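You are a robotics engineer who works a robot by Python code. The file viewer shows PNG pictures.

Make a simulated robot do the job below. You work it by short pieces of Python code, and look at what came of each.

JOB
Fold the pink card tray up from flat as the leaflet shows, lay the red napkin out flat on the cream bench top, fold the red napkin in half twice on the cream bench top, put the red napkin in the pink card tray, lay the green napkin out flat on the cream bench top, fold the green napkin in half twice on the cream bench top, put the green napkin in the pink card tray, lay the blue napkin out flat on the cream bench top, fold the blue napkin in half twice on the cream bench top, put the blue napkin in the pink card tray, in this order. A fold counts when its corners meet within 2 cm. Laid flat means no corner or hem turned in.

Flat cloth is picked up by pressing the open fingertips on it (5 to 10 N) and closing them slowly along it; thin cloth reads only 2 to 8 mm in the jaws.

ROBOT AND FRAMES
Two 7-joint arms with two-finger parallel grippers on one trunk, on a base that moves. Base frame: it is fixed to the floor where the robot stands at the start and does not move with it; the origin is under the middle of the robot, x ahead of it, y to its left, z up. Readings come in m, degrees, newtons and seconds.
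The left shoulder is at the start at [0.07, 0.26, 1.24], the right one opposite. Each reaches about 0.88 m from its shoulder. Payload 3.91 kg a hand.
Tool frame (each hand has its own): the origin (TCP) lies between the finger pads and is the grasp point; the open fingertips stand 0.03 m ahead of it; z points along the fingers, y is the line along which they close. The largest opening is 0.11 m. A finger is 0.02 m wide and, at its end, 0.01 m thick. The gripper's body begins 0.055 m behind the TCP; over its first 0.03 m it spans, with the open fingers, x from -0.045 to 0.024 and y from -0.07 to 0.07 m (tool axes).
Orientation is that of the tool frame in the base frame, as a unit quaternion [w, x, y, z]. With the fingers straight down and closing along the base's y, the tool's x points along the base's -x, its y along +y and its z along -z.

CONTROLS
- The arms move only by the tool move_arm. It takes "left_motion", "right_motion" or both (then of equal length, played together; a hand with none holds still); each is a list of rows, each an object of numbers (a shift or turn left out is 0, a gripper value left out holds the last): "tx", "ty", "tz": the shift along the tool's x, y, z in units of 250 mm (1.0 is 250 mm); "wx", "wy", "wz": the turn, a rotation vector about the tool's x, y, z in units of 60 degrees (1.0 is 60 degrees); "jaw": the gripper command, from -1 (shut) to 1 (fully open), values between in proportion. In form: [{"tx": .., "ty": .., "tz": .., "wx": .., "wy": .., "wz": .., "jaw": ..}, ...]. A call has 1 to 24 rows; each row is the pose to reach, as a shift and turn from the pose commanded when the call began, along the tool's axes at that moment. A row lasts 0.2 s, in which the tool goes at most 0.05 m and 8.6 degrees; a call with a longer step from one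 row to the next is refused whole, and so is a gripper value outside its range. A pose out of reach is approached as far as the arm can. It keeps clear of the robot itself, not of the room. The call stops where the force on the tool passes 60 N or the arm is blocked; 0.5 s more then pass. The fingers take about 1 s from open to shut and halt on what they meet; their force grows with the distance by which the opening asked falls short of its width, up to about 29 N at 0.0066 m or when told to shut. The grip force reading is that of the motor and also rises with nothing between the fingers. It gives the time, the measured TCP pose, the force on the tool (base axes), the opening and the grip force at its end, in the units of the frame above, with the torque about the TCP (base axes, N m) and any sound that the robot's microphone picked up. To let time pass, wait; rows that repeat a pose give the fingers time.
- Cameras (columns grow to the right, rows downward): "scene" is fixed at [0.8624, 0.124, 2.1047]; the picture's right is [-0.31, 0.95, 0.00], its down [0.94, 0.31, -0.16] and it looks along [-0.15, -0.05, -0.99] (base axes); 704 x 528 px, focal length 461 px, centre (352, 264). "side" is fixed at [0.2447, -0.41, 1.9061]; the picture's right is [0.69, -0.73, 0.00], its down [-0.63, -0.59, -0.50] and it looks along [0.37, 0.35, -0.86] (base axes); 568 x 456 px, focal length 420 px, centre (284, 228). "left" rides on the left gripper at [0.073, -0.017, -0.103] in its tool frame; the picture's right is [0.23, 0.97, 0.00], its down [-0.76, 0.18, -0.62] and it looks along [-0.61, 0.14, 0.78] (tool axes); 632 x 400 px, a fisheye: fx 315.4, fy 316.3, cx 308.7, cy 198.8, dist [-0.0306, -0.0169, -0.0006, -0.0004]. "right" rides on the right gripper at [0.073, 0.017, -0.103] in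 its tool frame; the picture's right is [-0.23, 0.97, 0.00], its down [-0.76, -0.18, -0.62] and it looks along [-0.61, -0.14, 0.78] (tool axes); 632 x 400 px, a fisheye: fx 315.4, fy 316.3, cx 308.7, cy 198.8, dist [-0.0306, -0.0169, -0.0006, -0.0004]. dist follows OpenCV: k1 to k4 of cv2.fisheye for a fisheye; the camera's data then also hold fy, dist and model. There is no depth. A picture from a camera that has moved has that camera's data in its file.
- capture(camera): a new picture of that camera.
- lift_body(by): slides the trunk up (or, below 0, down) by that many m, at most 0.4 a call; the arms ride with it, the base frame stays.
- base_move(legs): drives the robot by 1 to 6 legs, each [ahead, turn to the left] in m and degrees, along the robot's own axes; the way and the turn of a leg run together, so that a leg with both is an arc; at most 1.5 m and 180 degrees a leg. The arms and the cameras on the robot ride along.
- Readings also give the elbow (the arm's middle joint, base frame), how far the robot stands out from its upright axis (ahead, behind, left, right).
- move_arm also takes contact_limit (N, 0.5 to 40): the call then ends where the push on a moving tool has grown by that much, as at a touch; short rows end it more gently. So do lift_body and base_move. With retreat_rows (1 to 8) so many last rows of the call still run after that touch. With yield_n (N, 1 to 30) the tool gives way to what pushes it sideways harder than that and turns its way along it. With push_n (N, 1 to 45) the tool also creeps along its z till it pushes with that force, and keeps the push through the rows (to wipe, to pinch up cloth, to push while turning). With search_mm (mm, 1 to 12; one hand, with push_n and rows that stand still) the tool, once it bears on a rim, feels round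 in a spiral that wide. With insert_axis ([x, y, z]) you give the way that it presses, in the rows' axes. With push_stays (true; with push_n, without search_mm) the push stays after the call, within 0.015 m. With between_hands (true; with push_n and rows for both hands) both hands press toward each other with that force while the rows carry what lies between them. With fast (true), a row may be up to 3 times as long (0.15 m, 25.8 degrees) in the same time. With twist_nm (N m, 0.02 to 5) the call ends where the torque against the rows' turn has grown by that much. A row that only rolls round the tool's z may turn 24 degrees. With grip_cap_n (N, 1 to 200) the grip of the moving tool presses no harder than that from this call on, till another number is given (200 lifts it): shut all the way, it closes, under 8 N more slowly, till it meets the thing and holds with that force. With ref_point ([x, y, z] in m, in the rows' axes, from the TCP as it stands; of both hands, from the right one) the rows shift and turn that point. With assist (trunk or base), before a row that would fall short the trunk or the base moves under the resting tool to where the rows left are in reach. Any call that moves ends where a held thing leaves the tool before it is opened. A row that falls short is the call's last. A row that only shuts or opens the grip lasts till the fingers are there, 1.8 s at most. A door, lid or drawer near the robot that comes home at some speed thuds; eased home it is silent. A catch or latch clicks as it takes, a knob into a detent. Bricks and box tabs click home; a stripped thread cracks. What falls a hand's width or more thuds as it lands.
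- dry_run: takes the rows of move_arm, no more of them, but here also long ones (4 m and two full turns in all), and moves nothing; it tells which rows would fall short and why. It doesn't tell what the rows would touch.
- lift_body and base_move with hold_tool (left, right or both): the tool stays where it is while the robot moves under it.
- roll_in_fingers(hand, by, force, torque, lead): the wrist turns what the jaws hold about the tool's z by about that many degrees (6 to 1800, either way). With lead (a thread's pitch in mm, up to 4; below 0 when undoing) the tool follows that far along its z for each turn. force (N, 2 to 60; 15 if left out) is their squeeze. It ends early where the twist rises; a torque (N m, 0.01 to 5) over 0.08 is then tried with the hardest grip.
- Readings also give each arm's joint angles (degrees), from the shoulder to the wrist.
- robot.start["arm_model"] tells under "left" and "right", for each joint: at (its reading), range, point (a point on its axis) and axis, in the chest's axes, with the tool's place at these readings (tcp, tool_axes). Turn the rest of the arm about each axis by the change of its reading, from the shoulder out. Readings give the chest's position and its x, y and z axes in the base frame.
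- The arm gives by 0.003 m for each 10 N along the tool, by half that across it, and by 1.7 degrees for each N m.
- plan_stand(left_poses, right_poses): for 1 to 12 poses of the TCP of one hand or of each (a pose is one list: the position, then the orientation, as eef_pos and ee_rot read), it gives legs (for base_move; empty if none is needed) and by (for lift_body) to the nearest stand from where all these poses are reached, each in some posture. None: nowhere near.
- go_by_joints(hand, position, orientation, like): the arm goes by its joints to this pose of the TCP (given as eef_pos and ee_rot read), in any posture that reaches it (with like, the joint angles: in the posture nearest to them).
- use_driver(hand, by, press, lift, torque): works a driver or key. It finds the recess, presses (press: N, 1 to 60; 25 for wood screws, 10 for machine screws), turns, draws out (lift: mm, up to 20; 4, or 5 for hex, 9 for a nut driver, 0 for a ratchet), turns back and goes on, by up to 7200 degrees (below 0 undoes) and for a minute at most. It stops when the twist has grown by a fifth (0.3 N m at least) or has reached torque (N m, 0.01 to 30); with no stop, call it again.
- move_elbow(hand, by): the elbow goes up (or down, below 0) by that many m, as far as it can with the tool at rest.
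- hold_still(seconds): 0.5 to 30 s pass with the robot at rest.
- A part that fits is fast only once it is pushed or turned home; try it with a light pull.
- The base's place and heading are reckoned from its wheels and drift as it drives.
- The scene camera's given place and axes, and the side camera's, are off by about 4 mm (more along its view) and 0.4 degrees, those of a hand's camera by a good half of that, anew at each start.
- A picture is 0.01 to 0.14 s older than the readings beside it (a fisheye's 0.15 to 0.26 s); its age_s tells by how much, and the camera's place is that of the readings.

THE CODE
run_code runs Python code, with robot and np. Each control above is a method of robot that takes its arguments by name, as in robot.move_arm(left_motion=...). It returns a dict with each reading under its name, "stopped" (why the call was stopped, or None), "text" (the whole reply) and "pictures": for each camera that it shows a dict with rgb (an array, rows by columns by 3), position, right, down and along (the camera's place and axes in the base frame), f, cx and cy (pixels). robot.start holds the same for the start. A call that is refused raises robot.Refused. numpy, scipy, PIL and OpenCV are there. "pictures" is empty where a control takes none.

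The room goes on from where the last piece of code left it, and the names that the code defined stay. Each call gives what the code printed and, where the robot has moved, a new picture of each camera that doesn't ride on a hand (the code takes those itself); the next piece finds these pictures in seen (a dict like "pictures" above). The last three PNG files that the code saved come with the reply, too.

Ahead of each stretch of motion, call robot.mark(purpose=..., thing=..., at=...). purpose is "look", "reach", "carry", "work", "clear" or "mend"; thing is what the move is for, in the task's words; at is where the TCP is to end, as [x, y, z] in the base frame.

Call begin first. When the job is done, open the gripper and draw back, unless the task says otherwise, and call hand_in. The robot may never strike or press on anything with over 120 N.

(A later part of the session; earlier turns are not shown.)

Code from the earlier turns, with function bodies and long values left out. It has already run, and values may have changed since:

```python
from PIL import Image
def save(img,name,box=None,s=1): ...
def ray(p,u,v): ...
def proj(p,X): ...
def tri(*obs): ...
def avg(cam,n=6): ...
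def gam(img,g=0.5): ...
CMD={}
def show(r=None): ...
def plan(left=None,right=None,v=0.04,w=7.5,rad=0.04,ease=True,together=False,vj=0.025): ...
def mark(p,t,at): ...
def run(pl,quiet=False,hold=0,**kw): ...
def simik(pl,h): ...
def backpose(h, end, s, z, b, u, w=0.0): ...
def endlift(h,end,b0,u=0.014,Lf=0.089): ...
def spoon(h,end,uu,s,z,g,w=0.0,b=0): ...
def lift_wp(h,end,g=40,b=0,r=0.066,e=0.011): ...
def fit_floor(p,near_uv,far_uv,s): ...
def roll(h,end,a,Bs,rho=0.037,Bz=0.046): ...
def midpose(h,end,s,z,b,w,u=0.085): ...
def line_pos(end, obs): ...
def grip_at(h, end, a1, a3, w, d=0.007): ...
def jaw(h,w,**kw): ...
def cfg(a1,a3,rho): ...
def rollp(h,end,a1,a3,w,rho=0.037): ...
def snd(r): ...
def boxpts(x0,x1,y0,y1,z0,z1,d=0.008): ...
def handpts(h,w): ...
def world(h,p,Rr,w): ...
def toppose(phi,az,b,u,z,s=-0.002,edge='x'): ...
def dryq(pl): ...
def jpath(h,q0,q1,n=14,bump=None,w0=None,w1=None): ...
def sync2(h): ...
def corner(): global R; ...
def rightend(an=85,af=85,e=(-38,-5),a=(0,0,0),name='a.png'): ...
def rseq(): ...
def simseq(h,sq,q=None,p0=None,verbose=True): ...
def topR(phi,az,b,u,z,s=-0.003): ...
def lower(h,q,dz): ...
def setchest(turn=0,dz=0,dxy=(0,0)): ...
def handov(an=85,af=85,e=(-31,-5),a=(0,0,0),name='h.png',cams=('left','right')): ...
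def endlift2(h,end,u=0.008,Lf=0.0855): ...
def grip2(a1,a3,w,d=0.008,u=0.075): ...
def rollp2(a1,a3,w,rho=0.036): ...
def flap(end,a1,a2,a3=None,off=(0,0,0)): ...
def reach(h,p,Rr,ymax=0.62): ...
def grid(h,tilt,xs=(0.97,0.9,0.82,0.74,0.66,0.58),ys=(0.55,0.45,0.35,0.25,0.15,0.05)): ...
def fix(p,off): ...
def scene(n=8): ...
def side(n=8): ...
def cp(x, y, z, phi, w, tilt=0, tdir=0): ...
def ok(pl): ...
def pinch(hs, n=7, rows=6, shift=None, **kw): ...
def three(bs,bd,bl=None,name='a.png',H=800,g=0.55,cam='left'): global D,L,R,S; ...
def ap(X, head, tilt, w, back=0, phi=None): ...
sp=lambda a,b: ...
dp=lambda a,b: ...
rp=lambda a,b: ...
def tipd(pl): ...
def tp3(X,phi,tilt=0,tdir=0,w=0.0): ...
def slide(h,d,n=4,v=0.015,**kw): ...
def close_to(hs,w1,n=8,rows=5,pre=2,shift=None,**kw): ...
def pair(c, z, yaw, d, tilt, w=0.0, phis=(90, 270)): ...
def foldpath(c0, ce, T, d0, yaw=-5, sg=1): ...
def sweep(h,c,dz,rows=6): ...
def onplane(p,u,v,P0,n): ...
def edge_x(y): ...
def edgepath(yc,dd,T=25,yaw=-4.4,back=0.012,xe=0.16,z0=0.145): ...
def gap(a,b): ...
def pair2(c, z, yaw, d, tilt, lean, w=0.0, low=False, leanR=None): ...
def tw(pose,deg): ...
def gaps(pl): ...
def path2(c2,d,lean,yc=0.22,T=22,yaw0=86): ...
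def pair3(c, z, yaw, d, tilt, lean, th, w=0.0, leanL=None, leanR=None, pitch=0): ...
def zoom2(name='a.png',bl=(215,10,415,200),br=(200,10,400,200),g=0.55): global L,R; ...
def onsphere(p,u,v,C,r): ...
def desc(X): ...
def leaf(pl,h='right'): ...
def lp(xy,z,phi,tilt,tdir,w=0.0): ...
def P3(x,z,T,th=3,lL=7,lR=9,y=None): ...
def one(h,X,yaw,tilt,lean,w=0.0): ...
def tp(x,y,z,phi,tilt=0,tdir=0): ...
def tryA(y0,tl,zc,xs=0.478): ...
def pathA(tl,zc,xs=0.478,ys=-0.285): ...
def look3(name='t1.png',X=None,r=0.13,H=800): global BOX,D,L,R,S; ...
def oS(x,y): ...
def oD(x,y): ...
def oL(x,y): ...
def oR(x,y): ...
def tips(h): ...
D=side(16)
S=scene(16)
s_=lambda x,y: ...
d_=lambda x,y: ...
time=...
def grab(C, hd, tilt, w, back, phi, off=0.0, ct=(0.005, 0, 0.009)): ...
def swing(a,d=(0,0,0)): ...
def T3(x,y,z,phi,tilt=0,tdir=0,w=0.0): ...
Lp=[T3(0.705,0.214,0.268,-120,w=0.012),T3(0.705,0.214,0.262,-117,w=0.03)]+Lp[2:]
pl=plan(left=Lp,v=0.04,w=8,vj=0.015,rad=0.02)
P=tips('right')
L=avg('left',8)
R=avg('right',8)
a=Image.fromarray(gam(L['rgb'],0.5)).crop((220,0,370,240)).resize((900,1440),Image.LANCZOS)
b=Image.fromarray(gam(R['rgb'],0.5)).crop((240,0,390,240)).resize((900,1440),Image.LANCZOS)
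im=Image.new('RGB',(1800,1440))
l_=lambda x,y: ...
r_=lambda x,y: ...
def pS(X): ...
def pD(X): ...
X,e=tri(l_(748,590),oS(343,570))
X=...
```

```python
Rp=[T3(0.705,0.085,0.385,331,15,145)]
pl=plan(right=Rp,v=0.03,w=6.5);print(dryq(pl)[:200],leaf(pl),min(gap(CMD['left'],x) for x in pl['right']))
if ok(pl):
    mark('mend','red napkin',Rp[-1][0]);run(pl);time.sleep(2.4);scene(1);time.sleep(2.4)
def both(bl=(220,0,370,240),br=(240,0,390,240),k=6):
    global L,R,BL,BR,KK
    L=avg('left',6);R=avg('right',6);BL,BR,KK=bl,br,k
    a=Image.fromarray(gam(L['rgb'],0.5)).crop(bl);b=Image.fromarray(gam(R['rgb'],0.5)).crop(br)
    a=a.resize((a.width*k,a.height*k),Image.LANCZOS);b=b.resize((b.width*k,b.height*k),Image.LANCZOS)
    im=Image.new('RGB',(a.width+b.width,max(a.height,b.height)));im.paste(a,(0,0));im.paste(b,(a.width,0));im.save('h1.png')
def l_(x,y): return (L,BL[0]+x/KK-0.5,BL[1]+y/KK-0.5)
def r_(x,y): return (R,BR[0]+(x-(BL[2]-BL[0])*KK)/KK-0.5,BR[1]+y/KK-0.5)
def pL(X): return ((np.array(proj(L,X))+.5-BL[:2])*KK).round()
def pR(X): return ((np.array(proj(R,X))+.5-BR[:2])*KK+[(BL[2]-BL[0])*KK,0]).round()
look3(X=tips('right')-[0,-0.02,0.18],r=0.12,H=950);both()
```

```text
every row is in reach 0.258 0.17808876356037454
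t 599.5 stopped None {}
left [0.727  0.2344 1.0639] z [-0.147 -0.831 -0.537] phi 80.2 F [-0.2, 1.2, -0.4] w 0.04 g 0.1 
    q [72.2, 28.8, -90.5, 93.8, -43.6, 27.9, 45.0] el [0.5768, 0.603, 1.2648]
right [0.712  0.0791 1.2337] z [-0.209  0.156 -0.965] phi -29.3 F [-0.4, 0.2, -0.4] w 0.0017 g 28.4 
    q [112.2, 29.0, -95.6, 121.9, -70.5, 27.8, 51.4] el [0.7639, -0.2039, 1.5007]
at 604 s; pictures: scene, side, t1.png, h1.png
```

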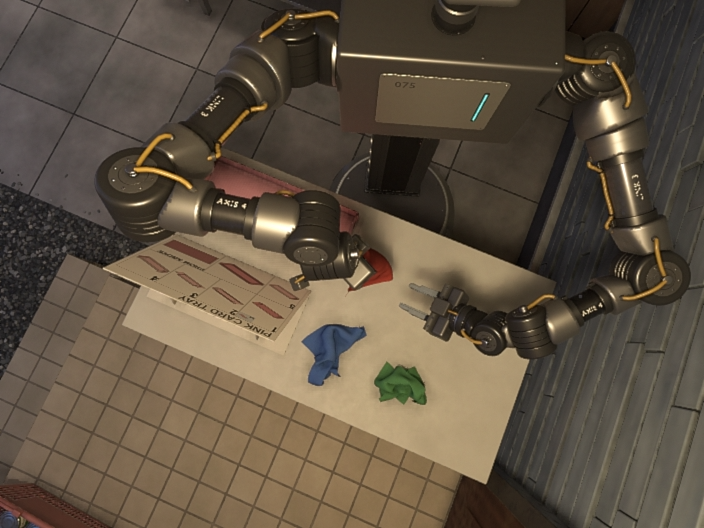

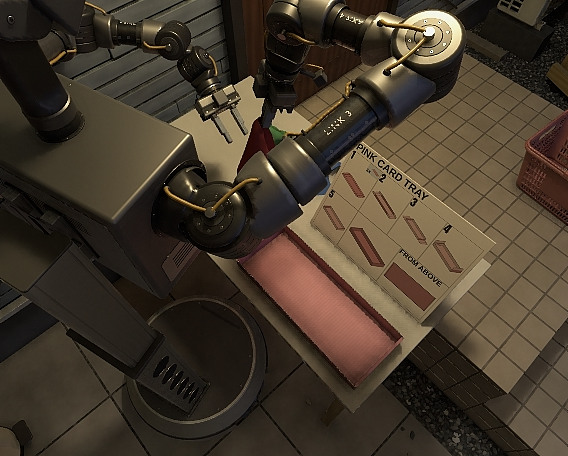

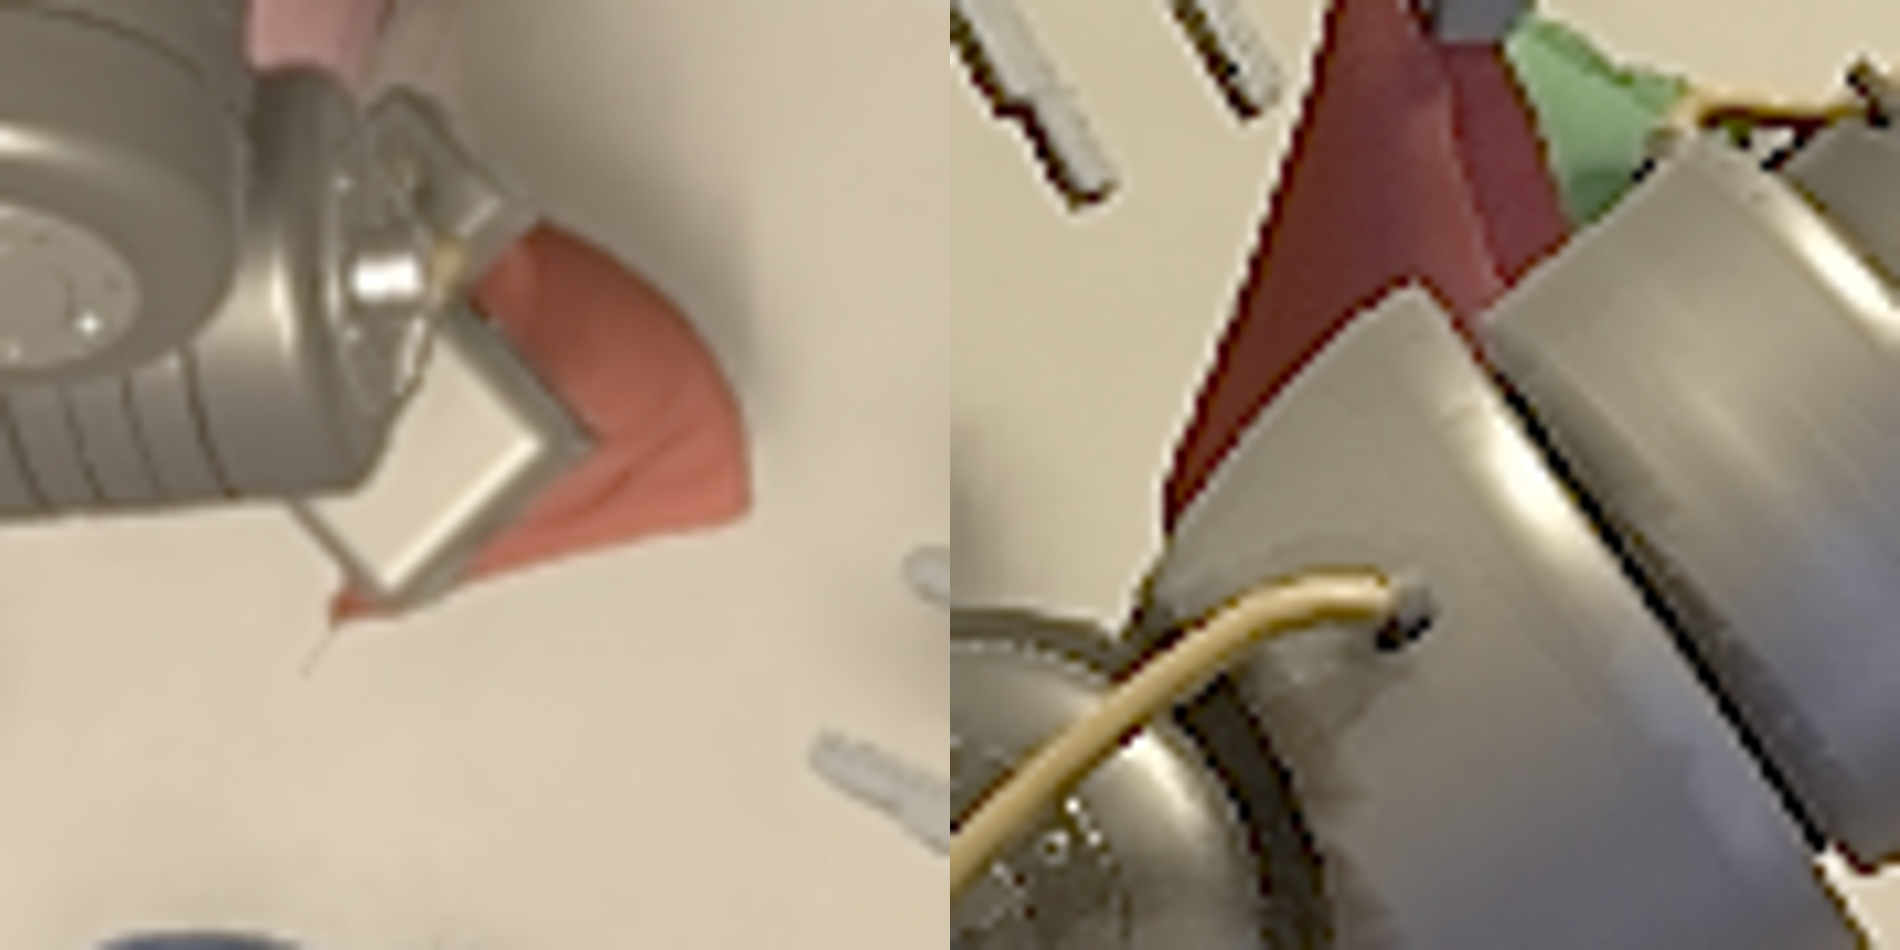

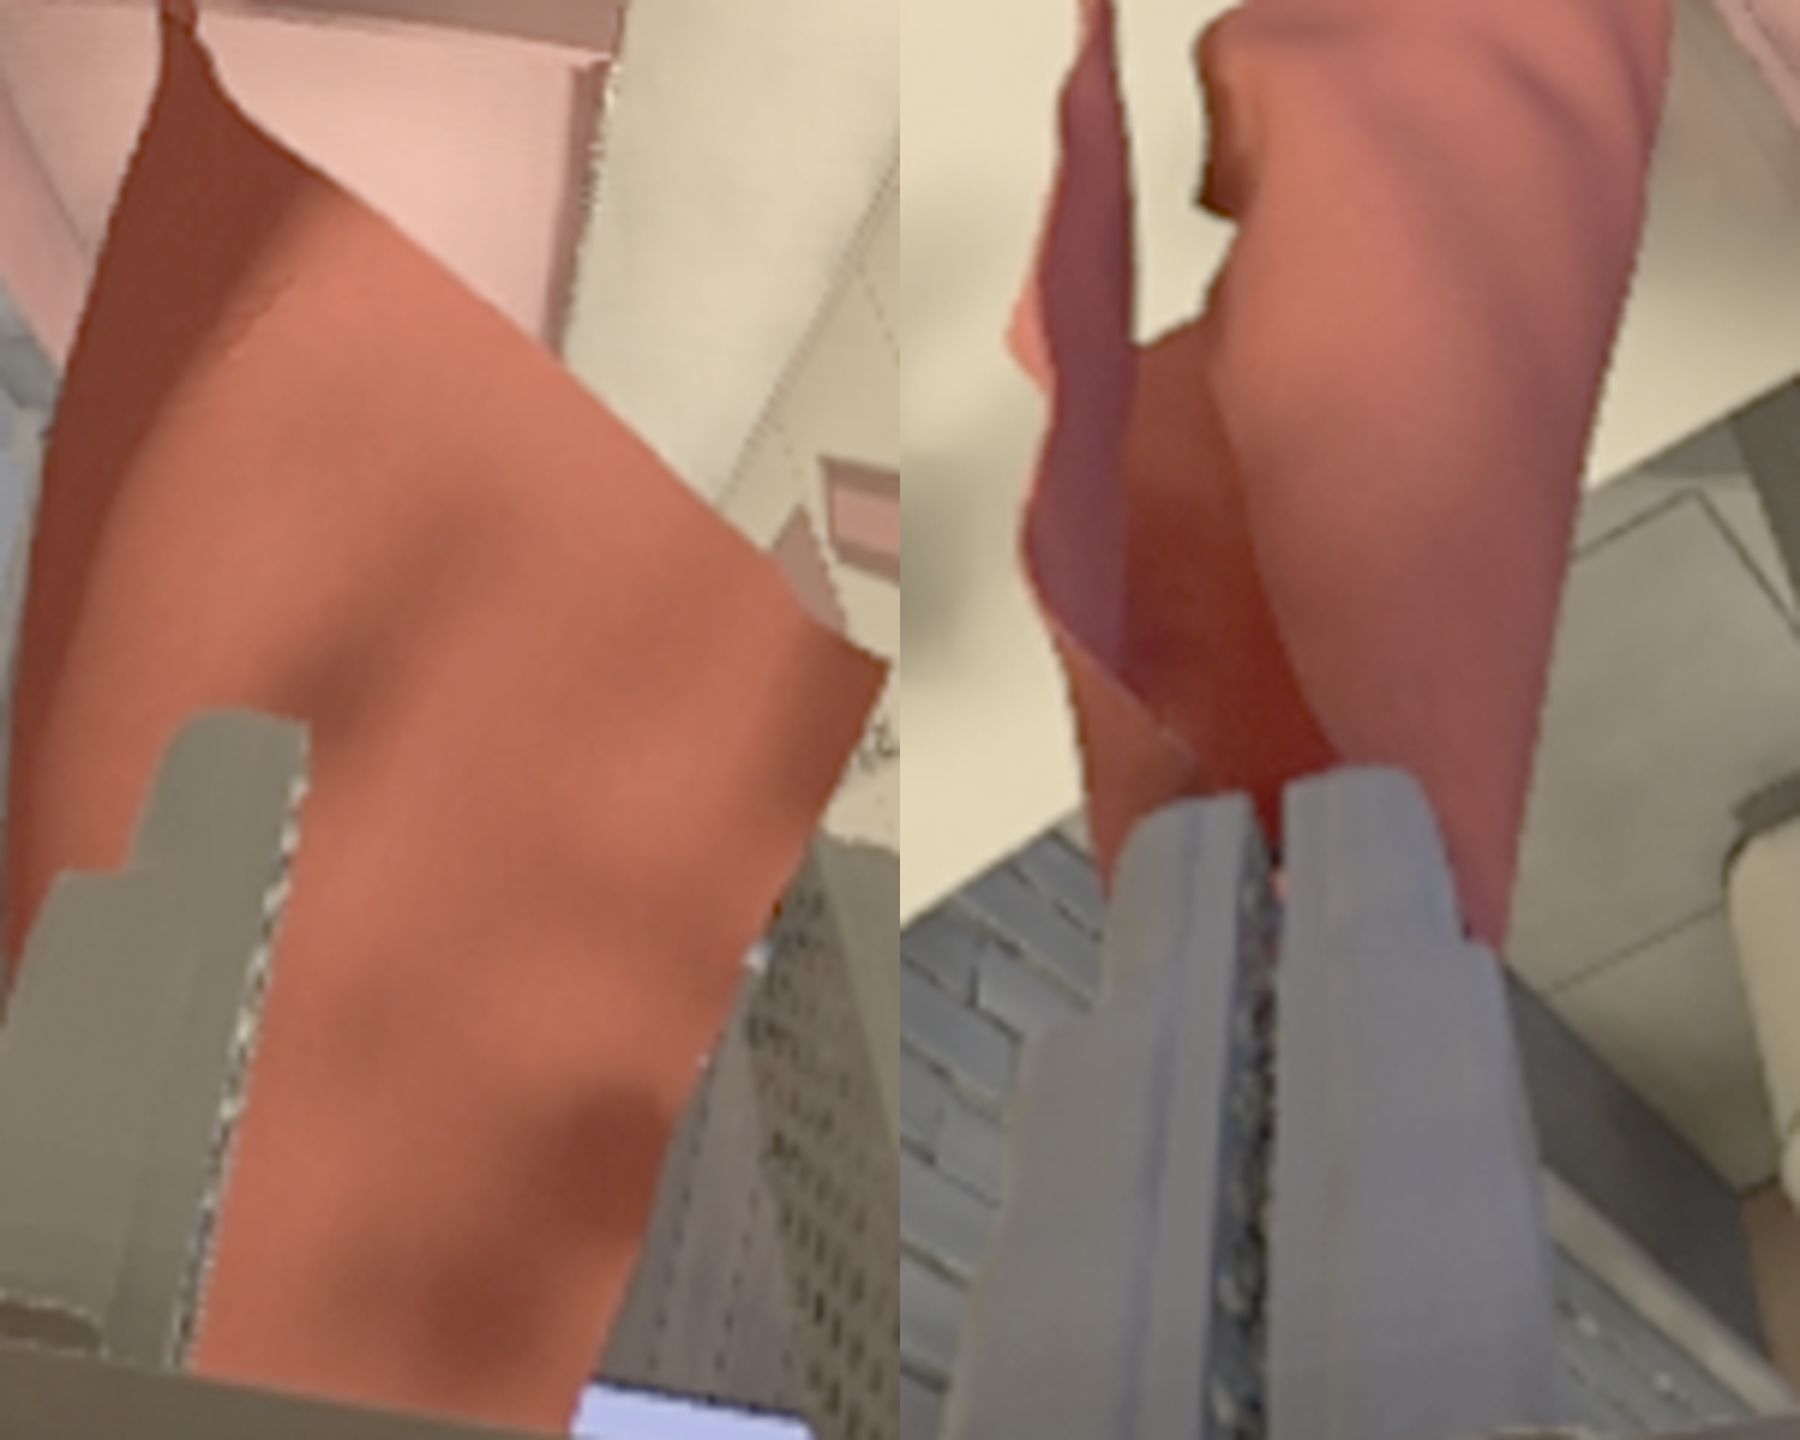

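```python
P=tips('right')
for nm,obs in (('corner',(l_(888,665),oS(303,675))),('kink',(l_(810,615),oS(335,625))),('fold',(l_(180,30),oS(748,515)))):
    X,e=tri(*obs);print(nm,X,X-P,round(np.linalg.norm(X-P),3),e,pR(X))
```

```text
corner [0.7625 0.0731 0.9949] [ 0.0567 -0.0107 -0.2098] 0.218 [0.0011, 0.0011] [1077. -204.]
kink [0.7481 0.0768 0.9907] [ 0.0424 -0.007  -0.214 ] 0.218 [0.0002, 0.0002] [1124. -142.]
fold [0.6732 0.174  0.9565] [-0.0325  0.0902 -0.2482] 0.266 [0.0103, 0.0103] [1062.  364.]
at 604 s; pictures: none, as the robot has not moved
```

```python
Rp=[T3(0.715,0.08,0.385,400,12,214),T3(0.725,0.075,0.385,466,8,280)]
pl=plan(right=Rp,v=0.03,w=7);print(dryq(pl)[:200],leaf(pl),min(gap(CMD['left'],x) for x in pl['right']),simik(pl,'right')[1])
if ok(pl):
    mark('mend','red napkin',Rp[-1][0]);run(pl);time.sleep(2.4);scene(1);time.sleep(2.4)
look3(X=tips('right')-[0,-0.02,0.18],r=0.12,H=950);both()
```

```text
every row is in reach 0.261 0.17776626786809813 [ 124.   14. -108.  120.  -73.   26.  -79.]
t 608.3 stopped None {}
left [0.7272 0.2344 1.0643] z [-0.147 -0.831 -0.537] phi 80.2 F [0.6, 0.3, -0.8] w 0.04 g 0.0 
    q [72.3, 28.8, -90.4, 93.9, -43.6, 28.0, 45.1] el [0.5773, 0.6053, 1.2627]
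right [0.7237 0.0763 1.2339] z [ 0.026 -0.127 -0.991] phi 105.7 F [0.1, 0.1, -0.6] w 0.0017 g 28.6 
    q [128.2, 12.7, -114.6, 121.6, -65.7, 26.4, -77.9] el [0.7212, -0.1145, 1.593]
at 611 s; pictures: scene, side, t1.png, h1.png
```

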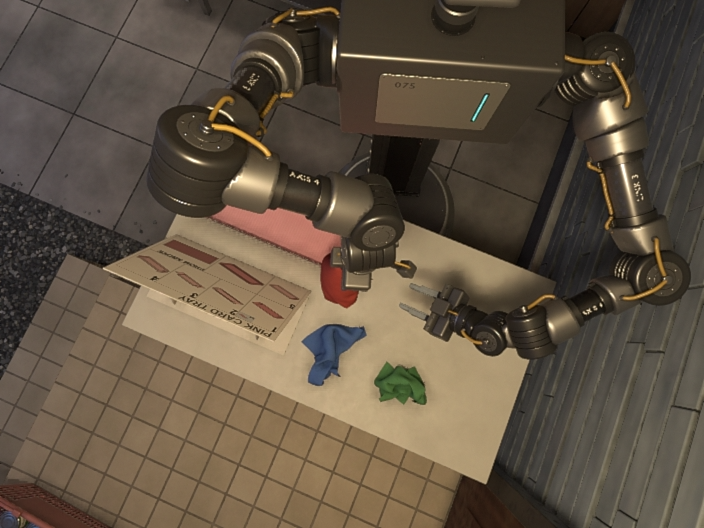

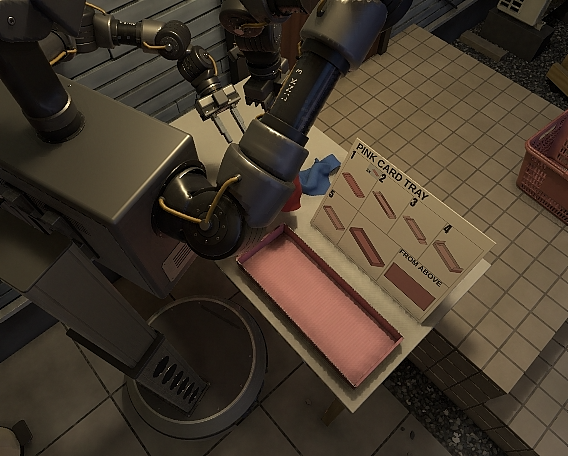

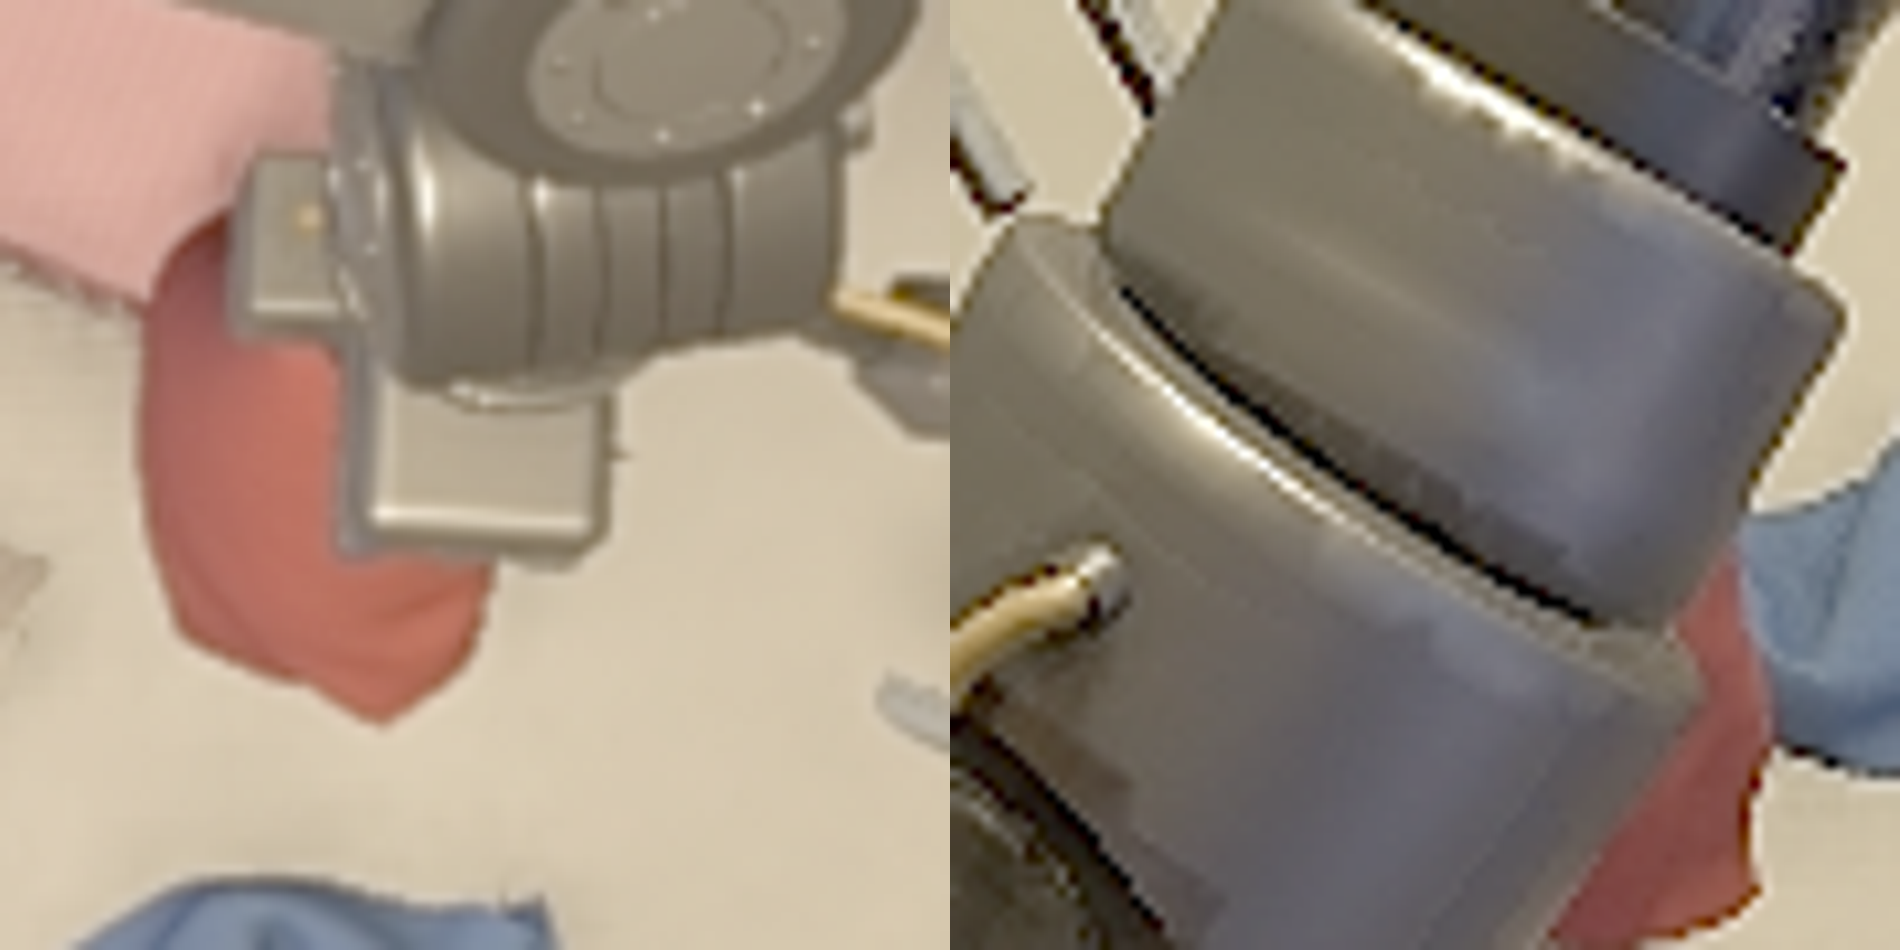

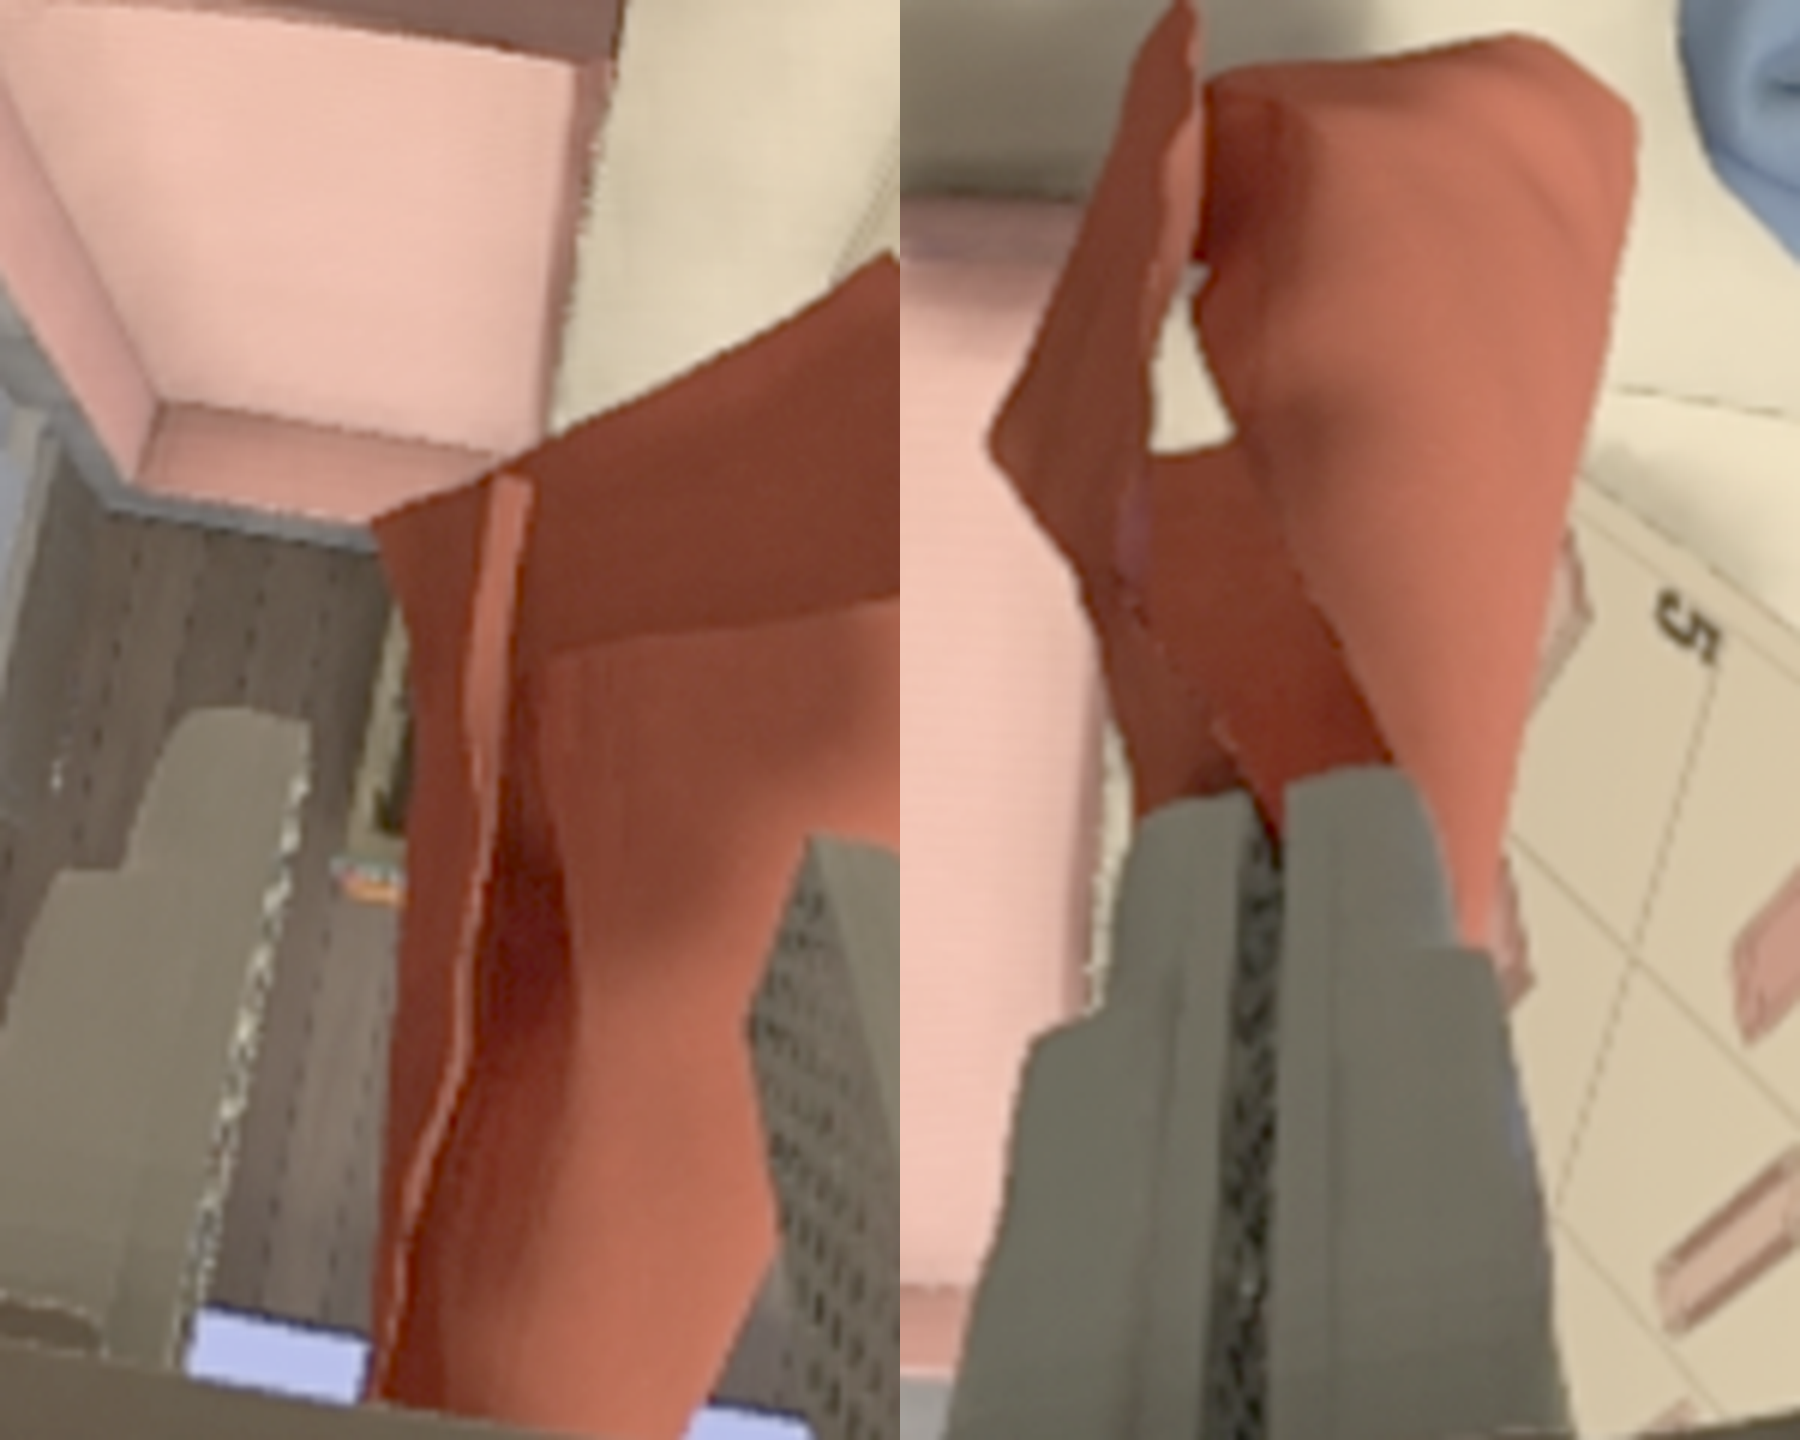

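```python
P=tips('right')
X,e=tri(l_(495,472),oS(630,457));print(X,X-P,round(np.linalg.norm(X-P),3),e,pR(X))
X2,e=tri(l_(495,472),oS(630,457),r_(1185,-10));print(X2,e)
X3,e=tri(l_(530,485),r_(1195,50));print('kink',X3,e)
X4,e=tri(l_(372,522),r_(988,445));print('fold',X4,e)
```

```text
[0.7025 0.1242 0.9915] [-0.0219  0.0517 -0.2127] 0.22 [0.0, 0.0] [1174.  -83.]
[0.703  0.1176 0.9909] [0.0018, 0.0067, 0.0074]
kink [0.7054 0.0977 0.9849] [0.001, 0.001]
fold [0.6664 0.0118 0.9729] [0.0005, 0.0005]
at 611 s; pictures: none, as the robot has not moved
```

```python
C=np.array([0.7025,0.122,0.991])
Lp=[grab(C,-92,62,0.03,0.06,88),grab(C,-92,62,0.028,0.034,88)]
pl=plan(left=Lp,v=0.03);print(dryq(pl)[:200],simik(pl,'left'),min(gap(x,CMD['right']) for x in pl['left']))
if ok(pl):
    mark('mend','red napkin',Lp[-1][0]);run(pl)
look3(X=tips('right')-[0,-0.02,0.18],r=0.12,H=950);both()
```

```text
every row is in reach (array([0.6 , 0.6 , 0.59, 0.58, 0.57]), array([ 61.,  25., -89.,  97., -34.,  13.,  48.])) 0.1559603067977679
t 612.5 stopped None {}
left [0.7038 0.1579 1.0169] z [-0.033 -0.882 -0.47 ] phi 88.0 F [0.4, -0.4, 0.1] w 0.0278 g 0.0 
    q [60.3, 24.5, -88.3, 97.5, -34.3, 13.0, 47.9] el [0.562, 0.574, 1.1934]
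right [0.7238 0.0767 1.2339] z [ 0.028 -0.131 -0.991] phi 105.7 F [0.2, -0.4, 0.1] w 0.0017 g 28.9 
    q [128.2, 12.7, -114.6, 121.6, -65.7, 26.4, -77.8] el [0.7212, -0.1145, 1.593]
at 613 s; pictures: scene, side, t1.png, h1.png
```

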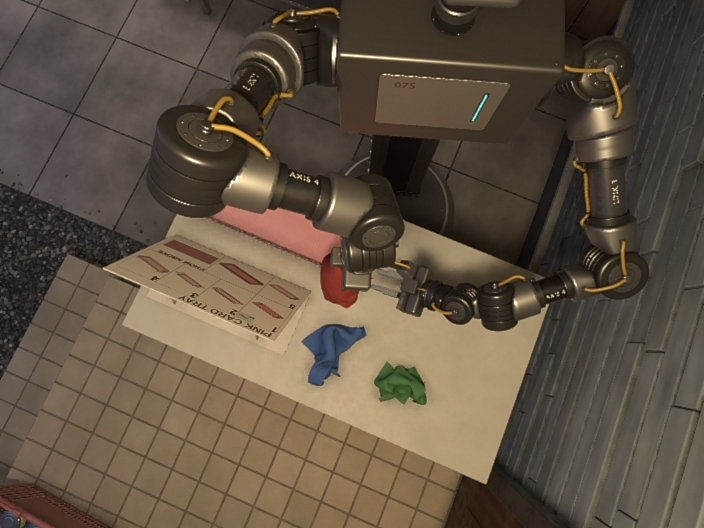

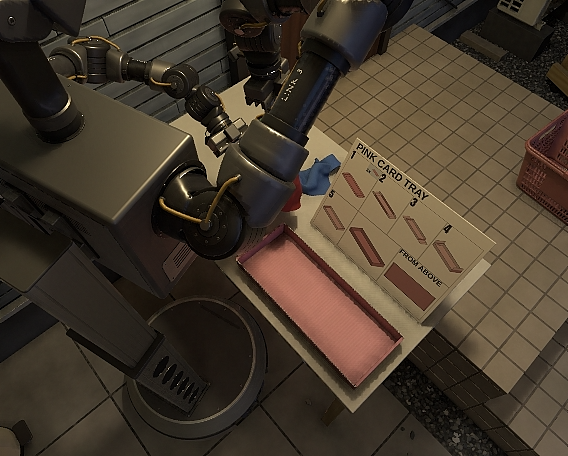

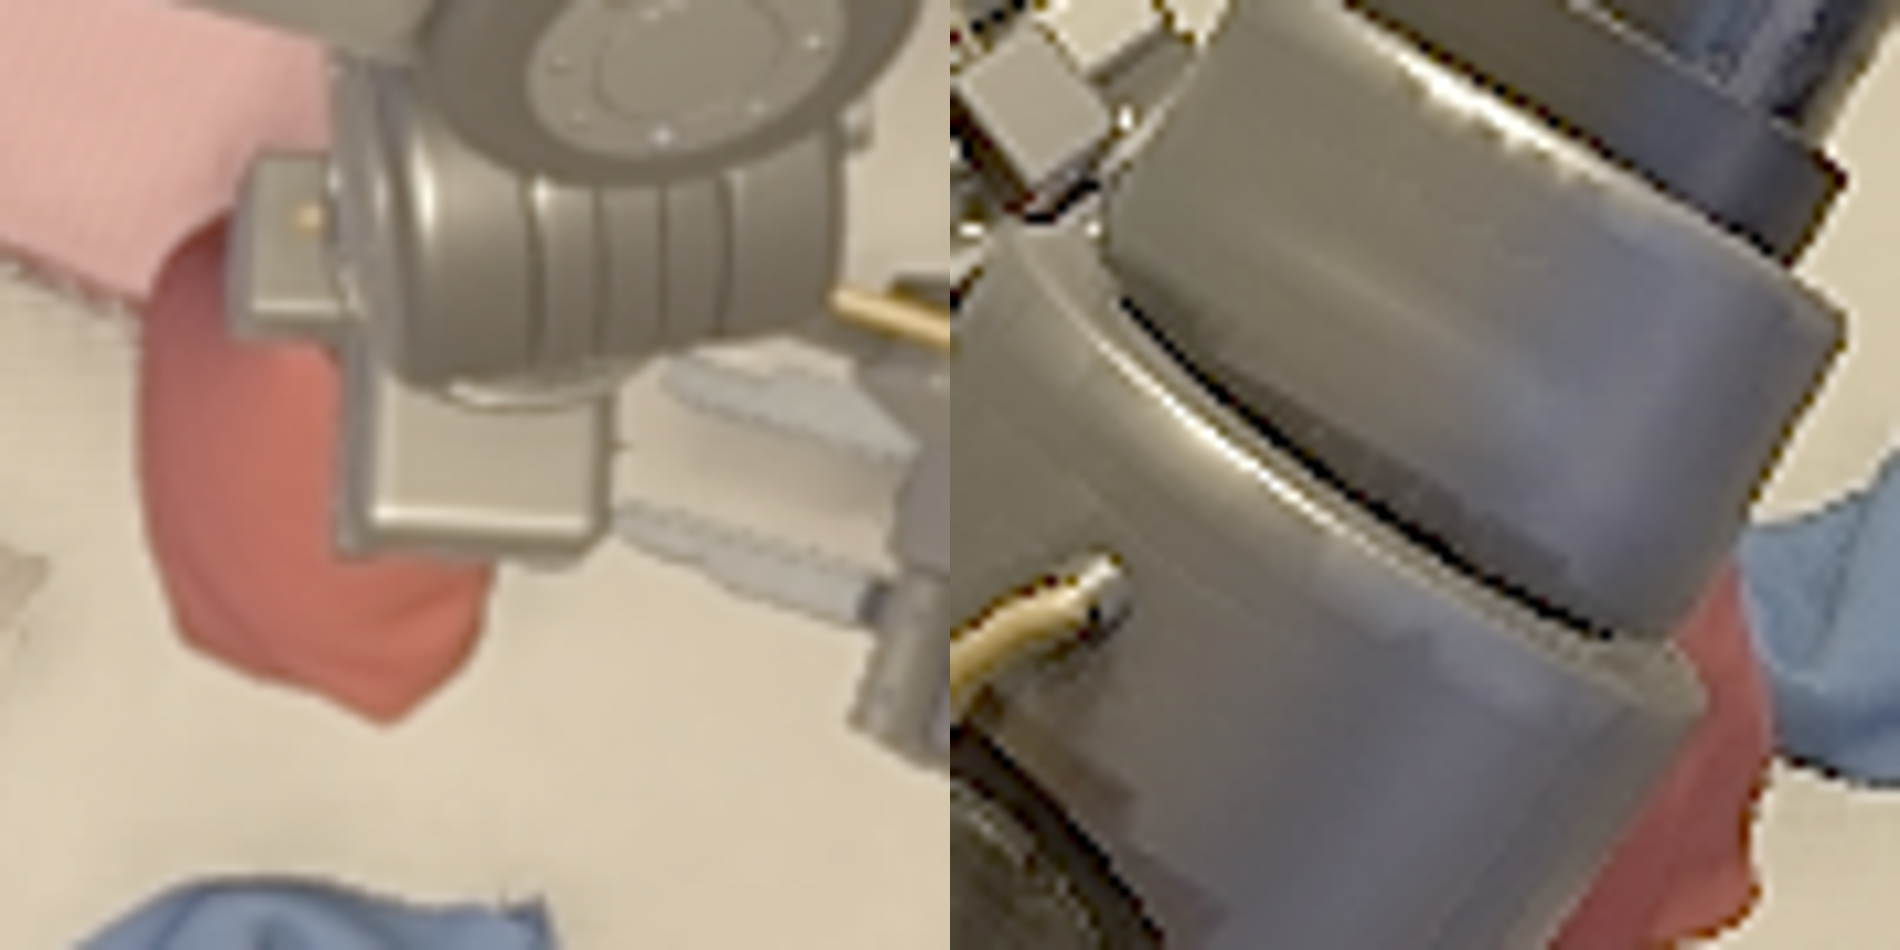

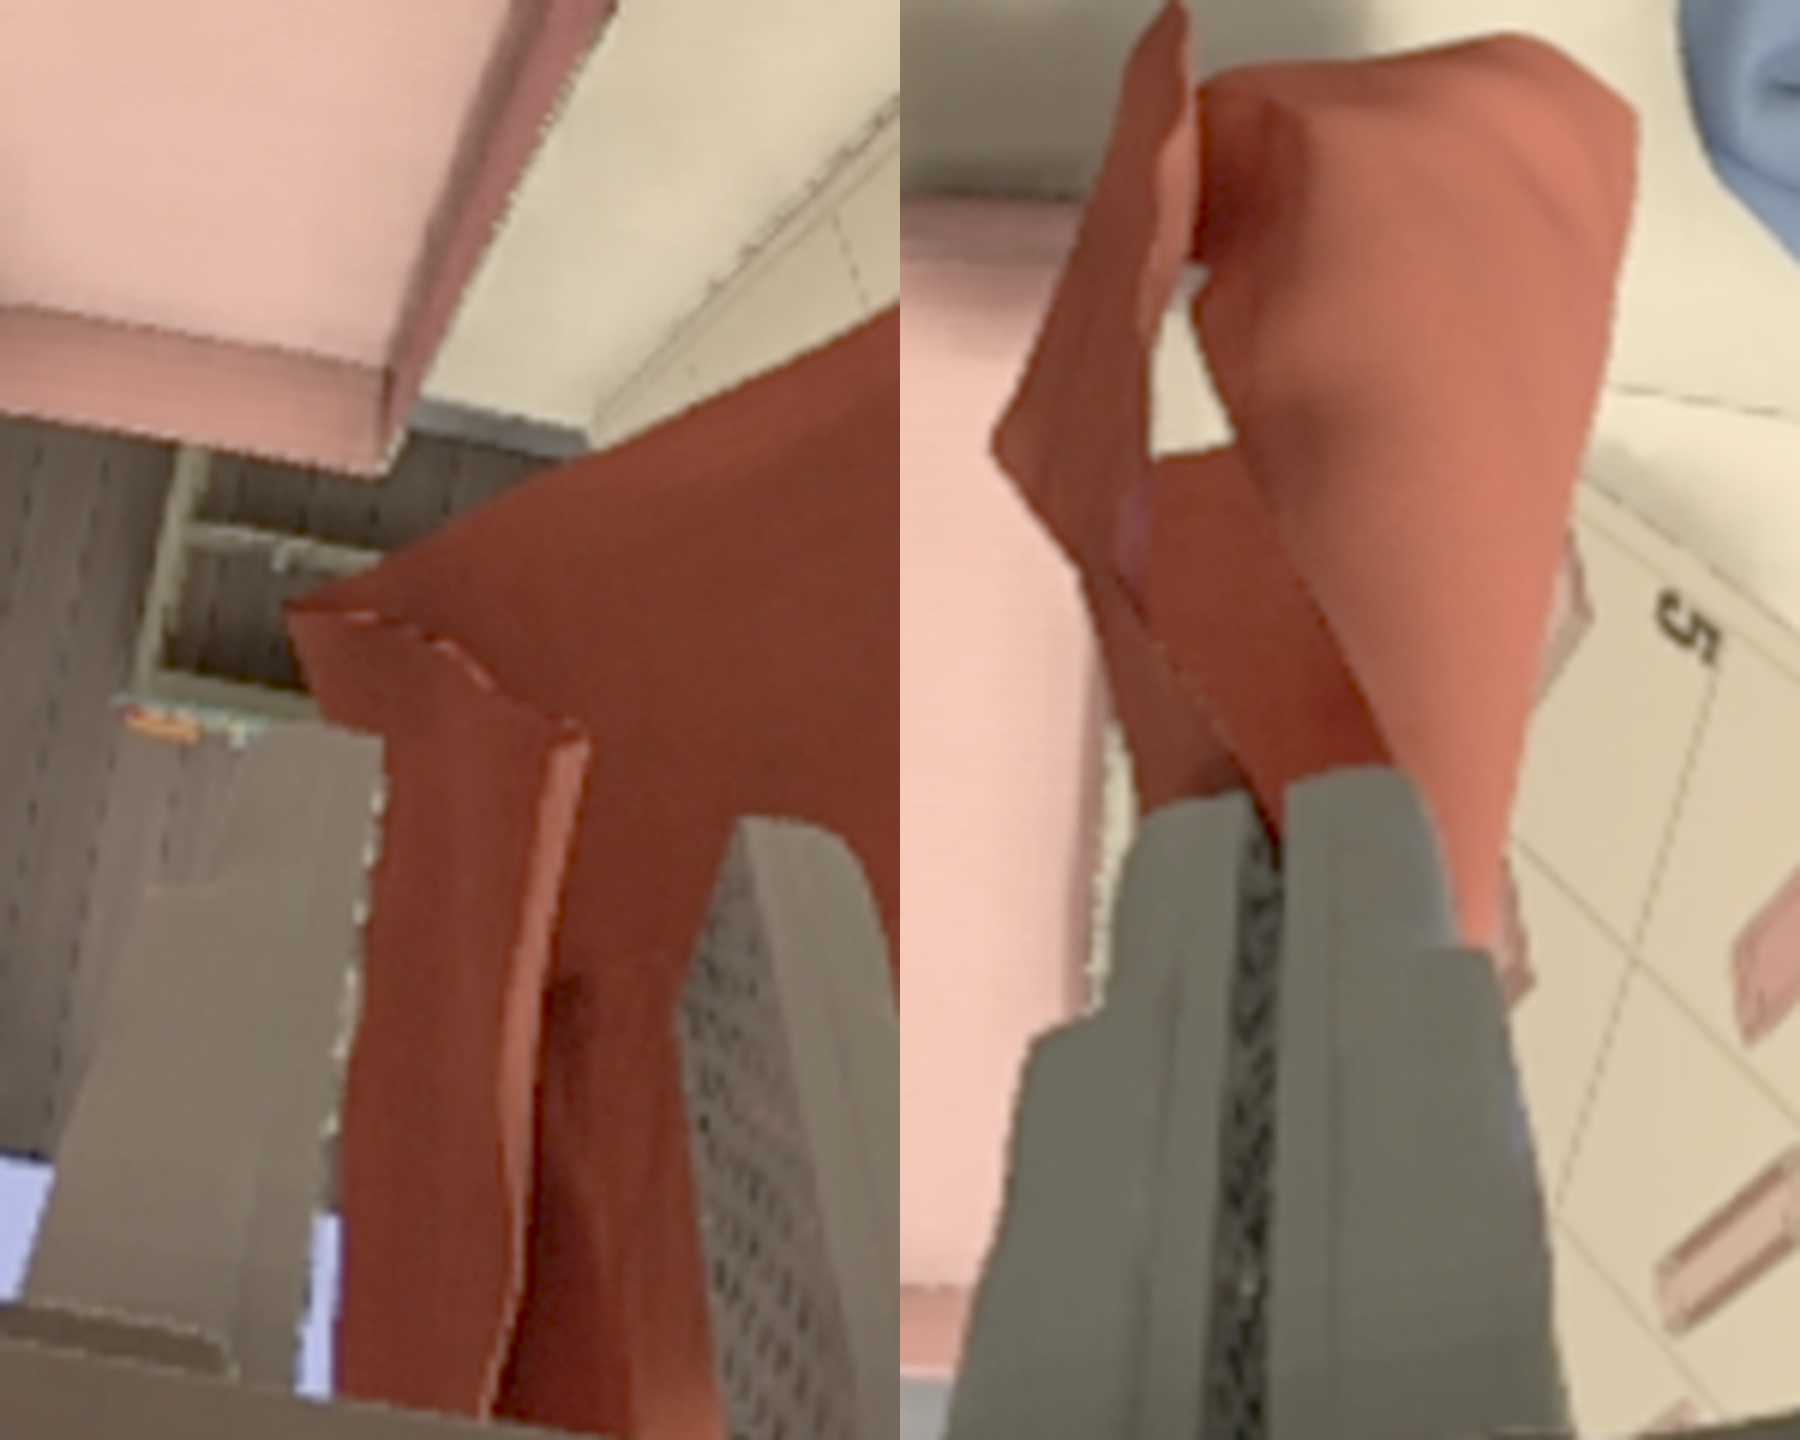

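```python
X,e=tri(l_(556,748),oS(628,450));print(X,e,pL(C))
C=(C+X)/2 if np.linalg.norm(X-C)<0.008 else C
Lp=[grab(C,-92,62,0.026,0.0,88)]
mark('mend','red napkin',Lp[-1][0]);run(plan(left=Lp,v=0.015),quiet=True)
L1=avg('left',2)
jaw('left',0);show()
both()
save(gam(L1['rgb'],0.5),'z0.png',(220,60,370,240),5)
```

```text
[0.7014 0.1232 0.9908] [0.0005, 0.0005] [560. 753.]
t 616.4 stopped None {}
left [0.7027 0.1279 0.9994] z [-0.033 -0.88  -0.473] phi 87.2 F [0.6, -0.4, 0.0] w 0.0017 g 29.0 
    q [58.3, 20.4, -89.0, 94.8, -33.4, 10.7, 46.6] el [0.5719, 0.547, 1.1805]
right [0.7237 0.0767 1.2339] z [ 0.028 -0.131 -0.991] phi 105.7 F [0.1, 0.2, -0.4] w 0.0017 g 29.1 
    q [128.2, 12.7, -114.6, 121.6, -65.7, 26.4, -77.8] el [0.7212, -0.1145, 1.593]
at 617 s; pictures: scene, side, h1.png, z0.png
```

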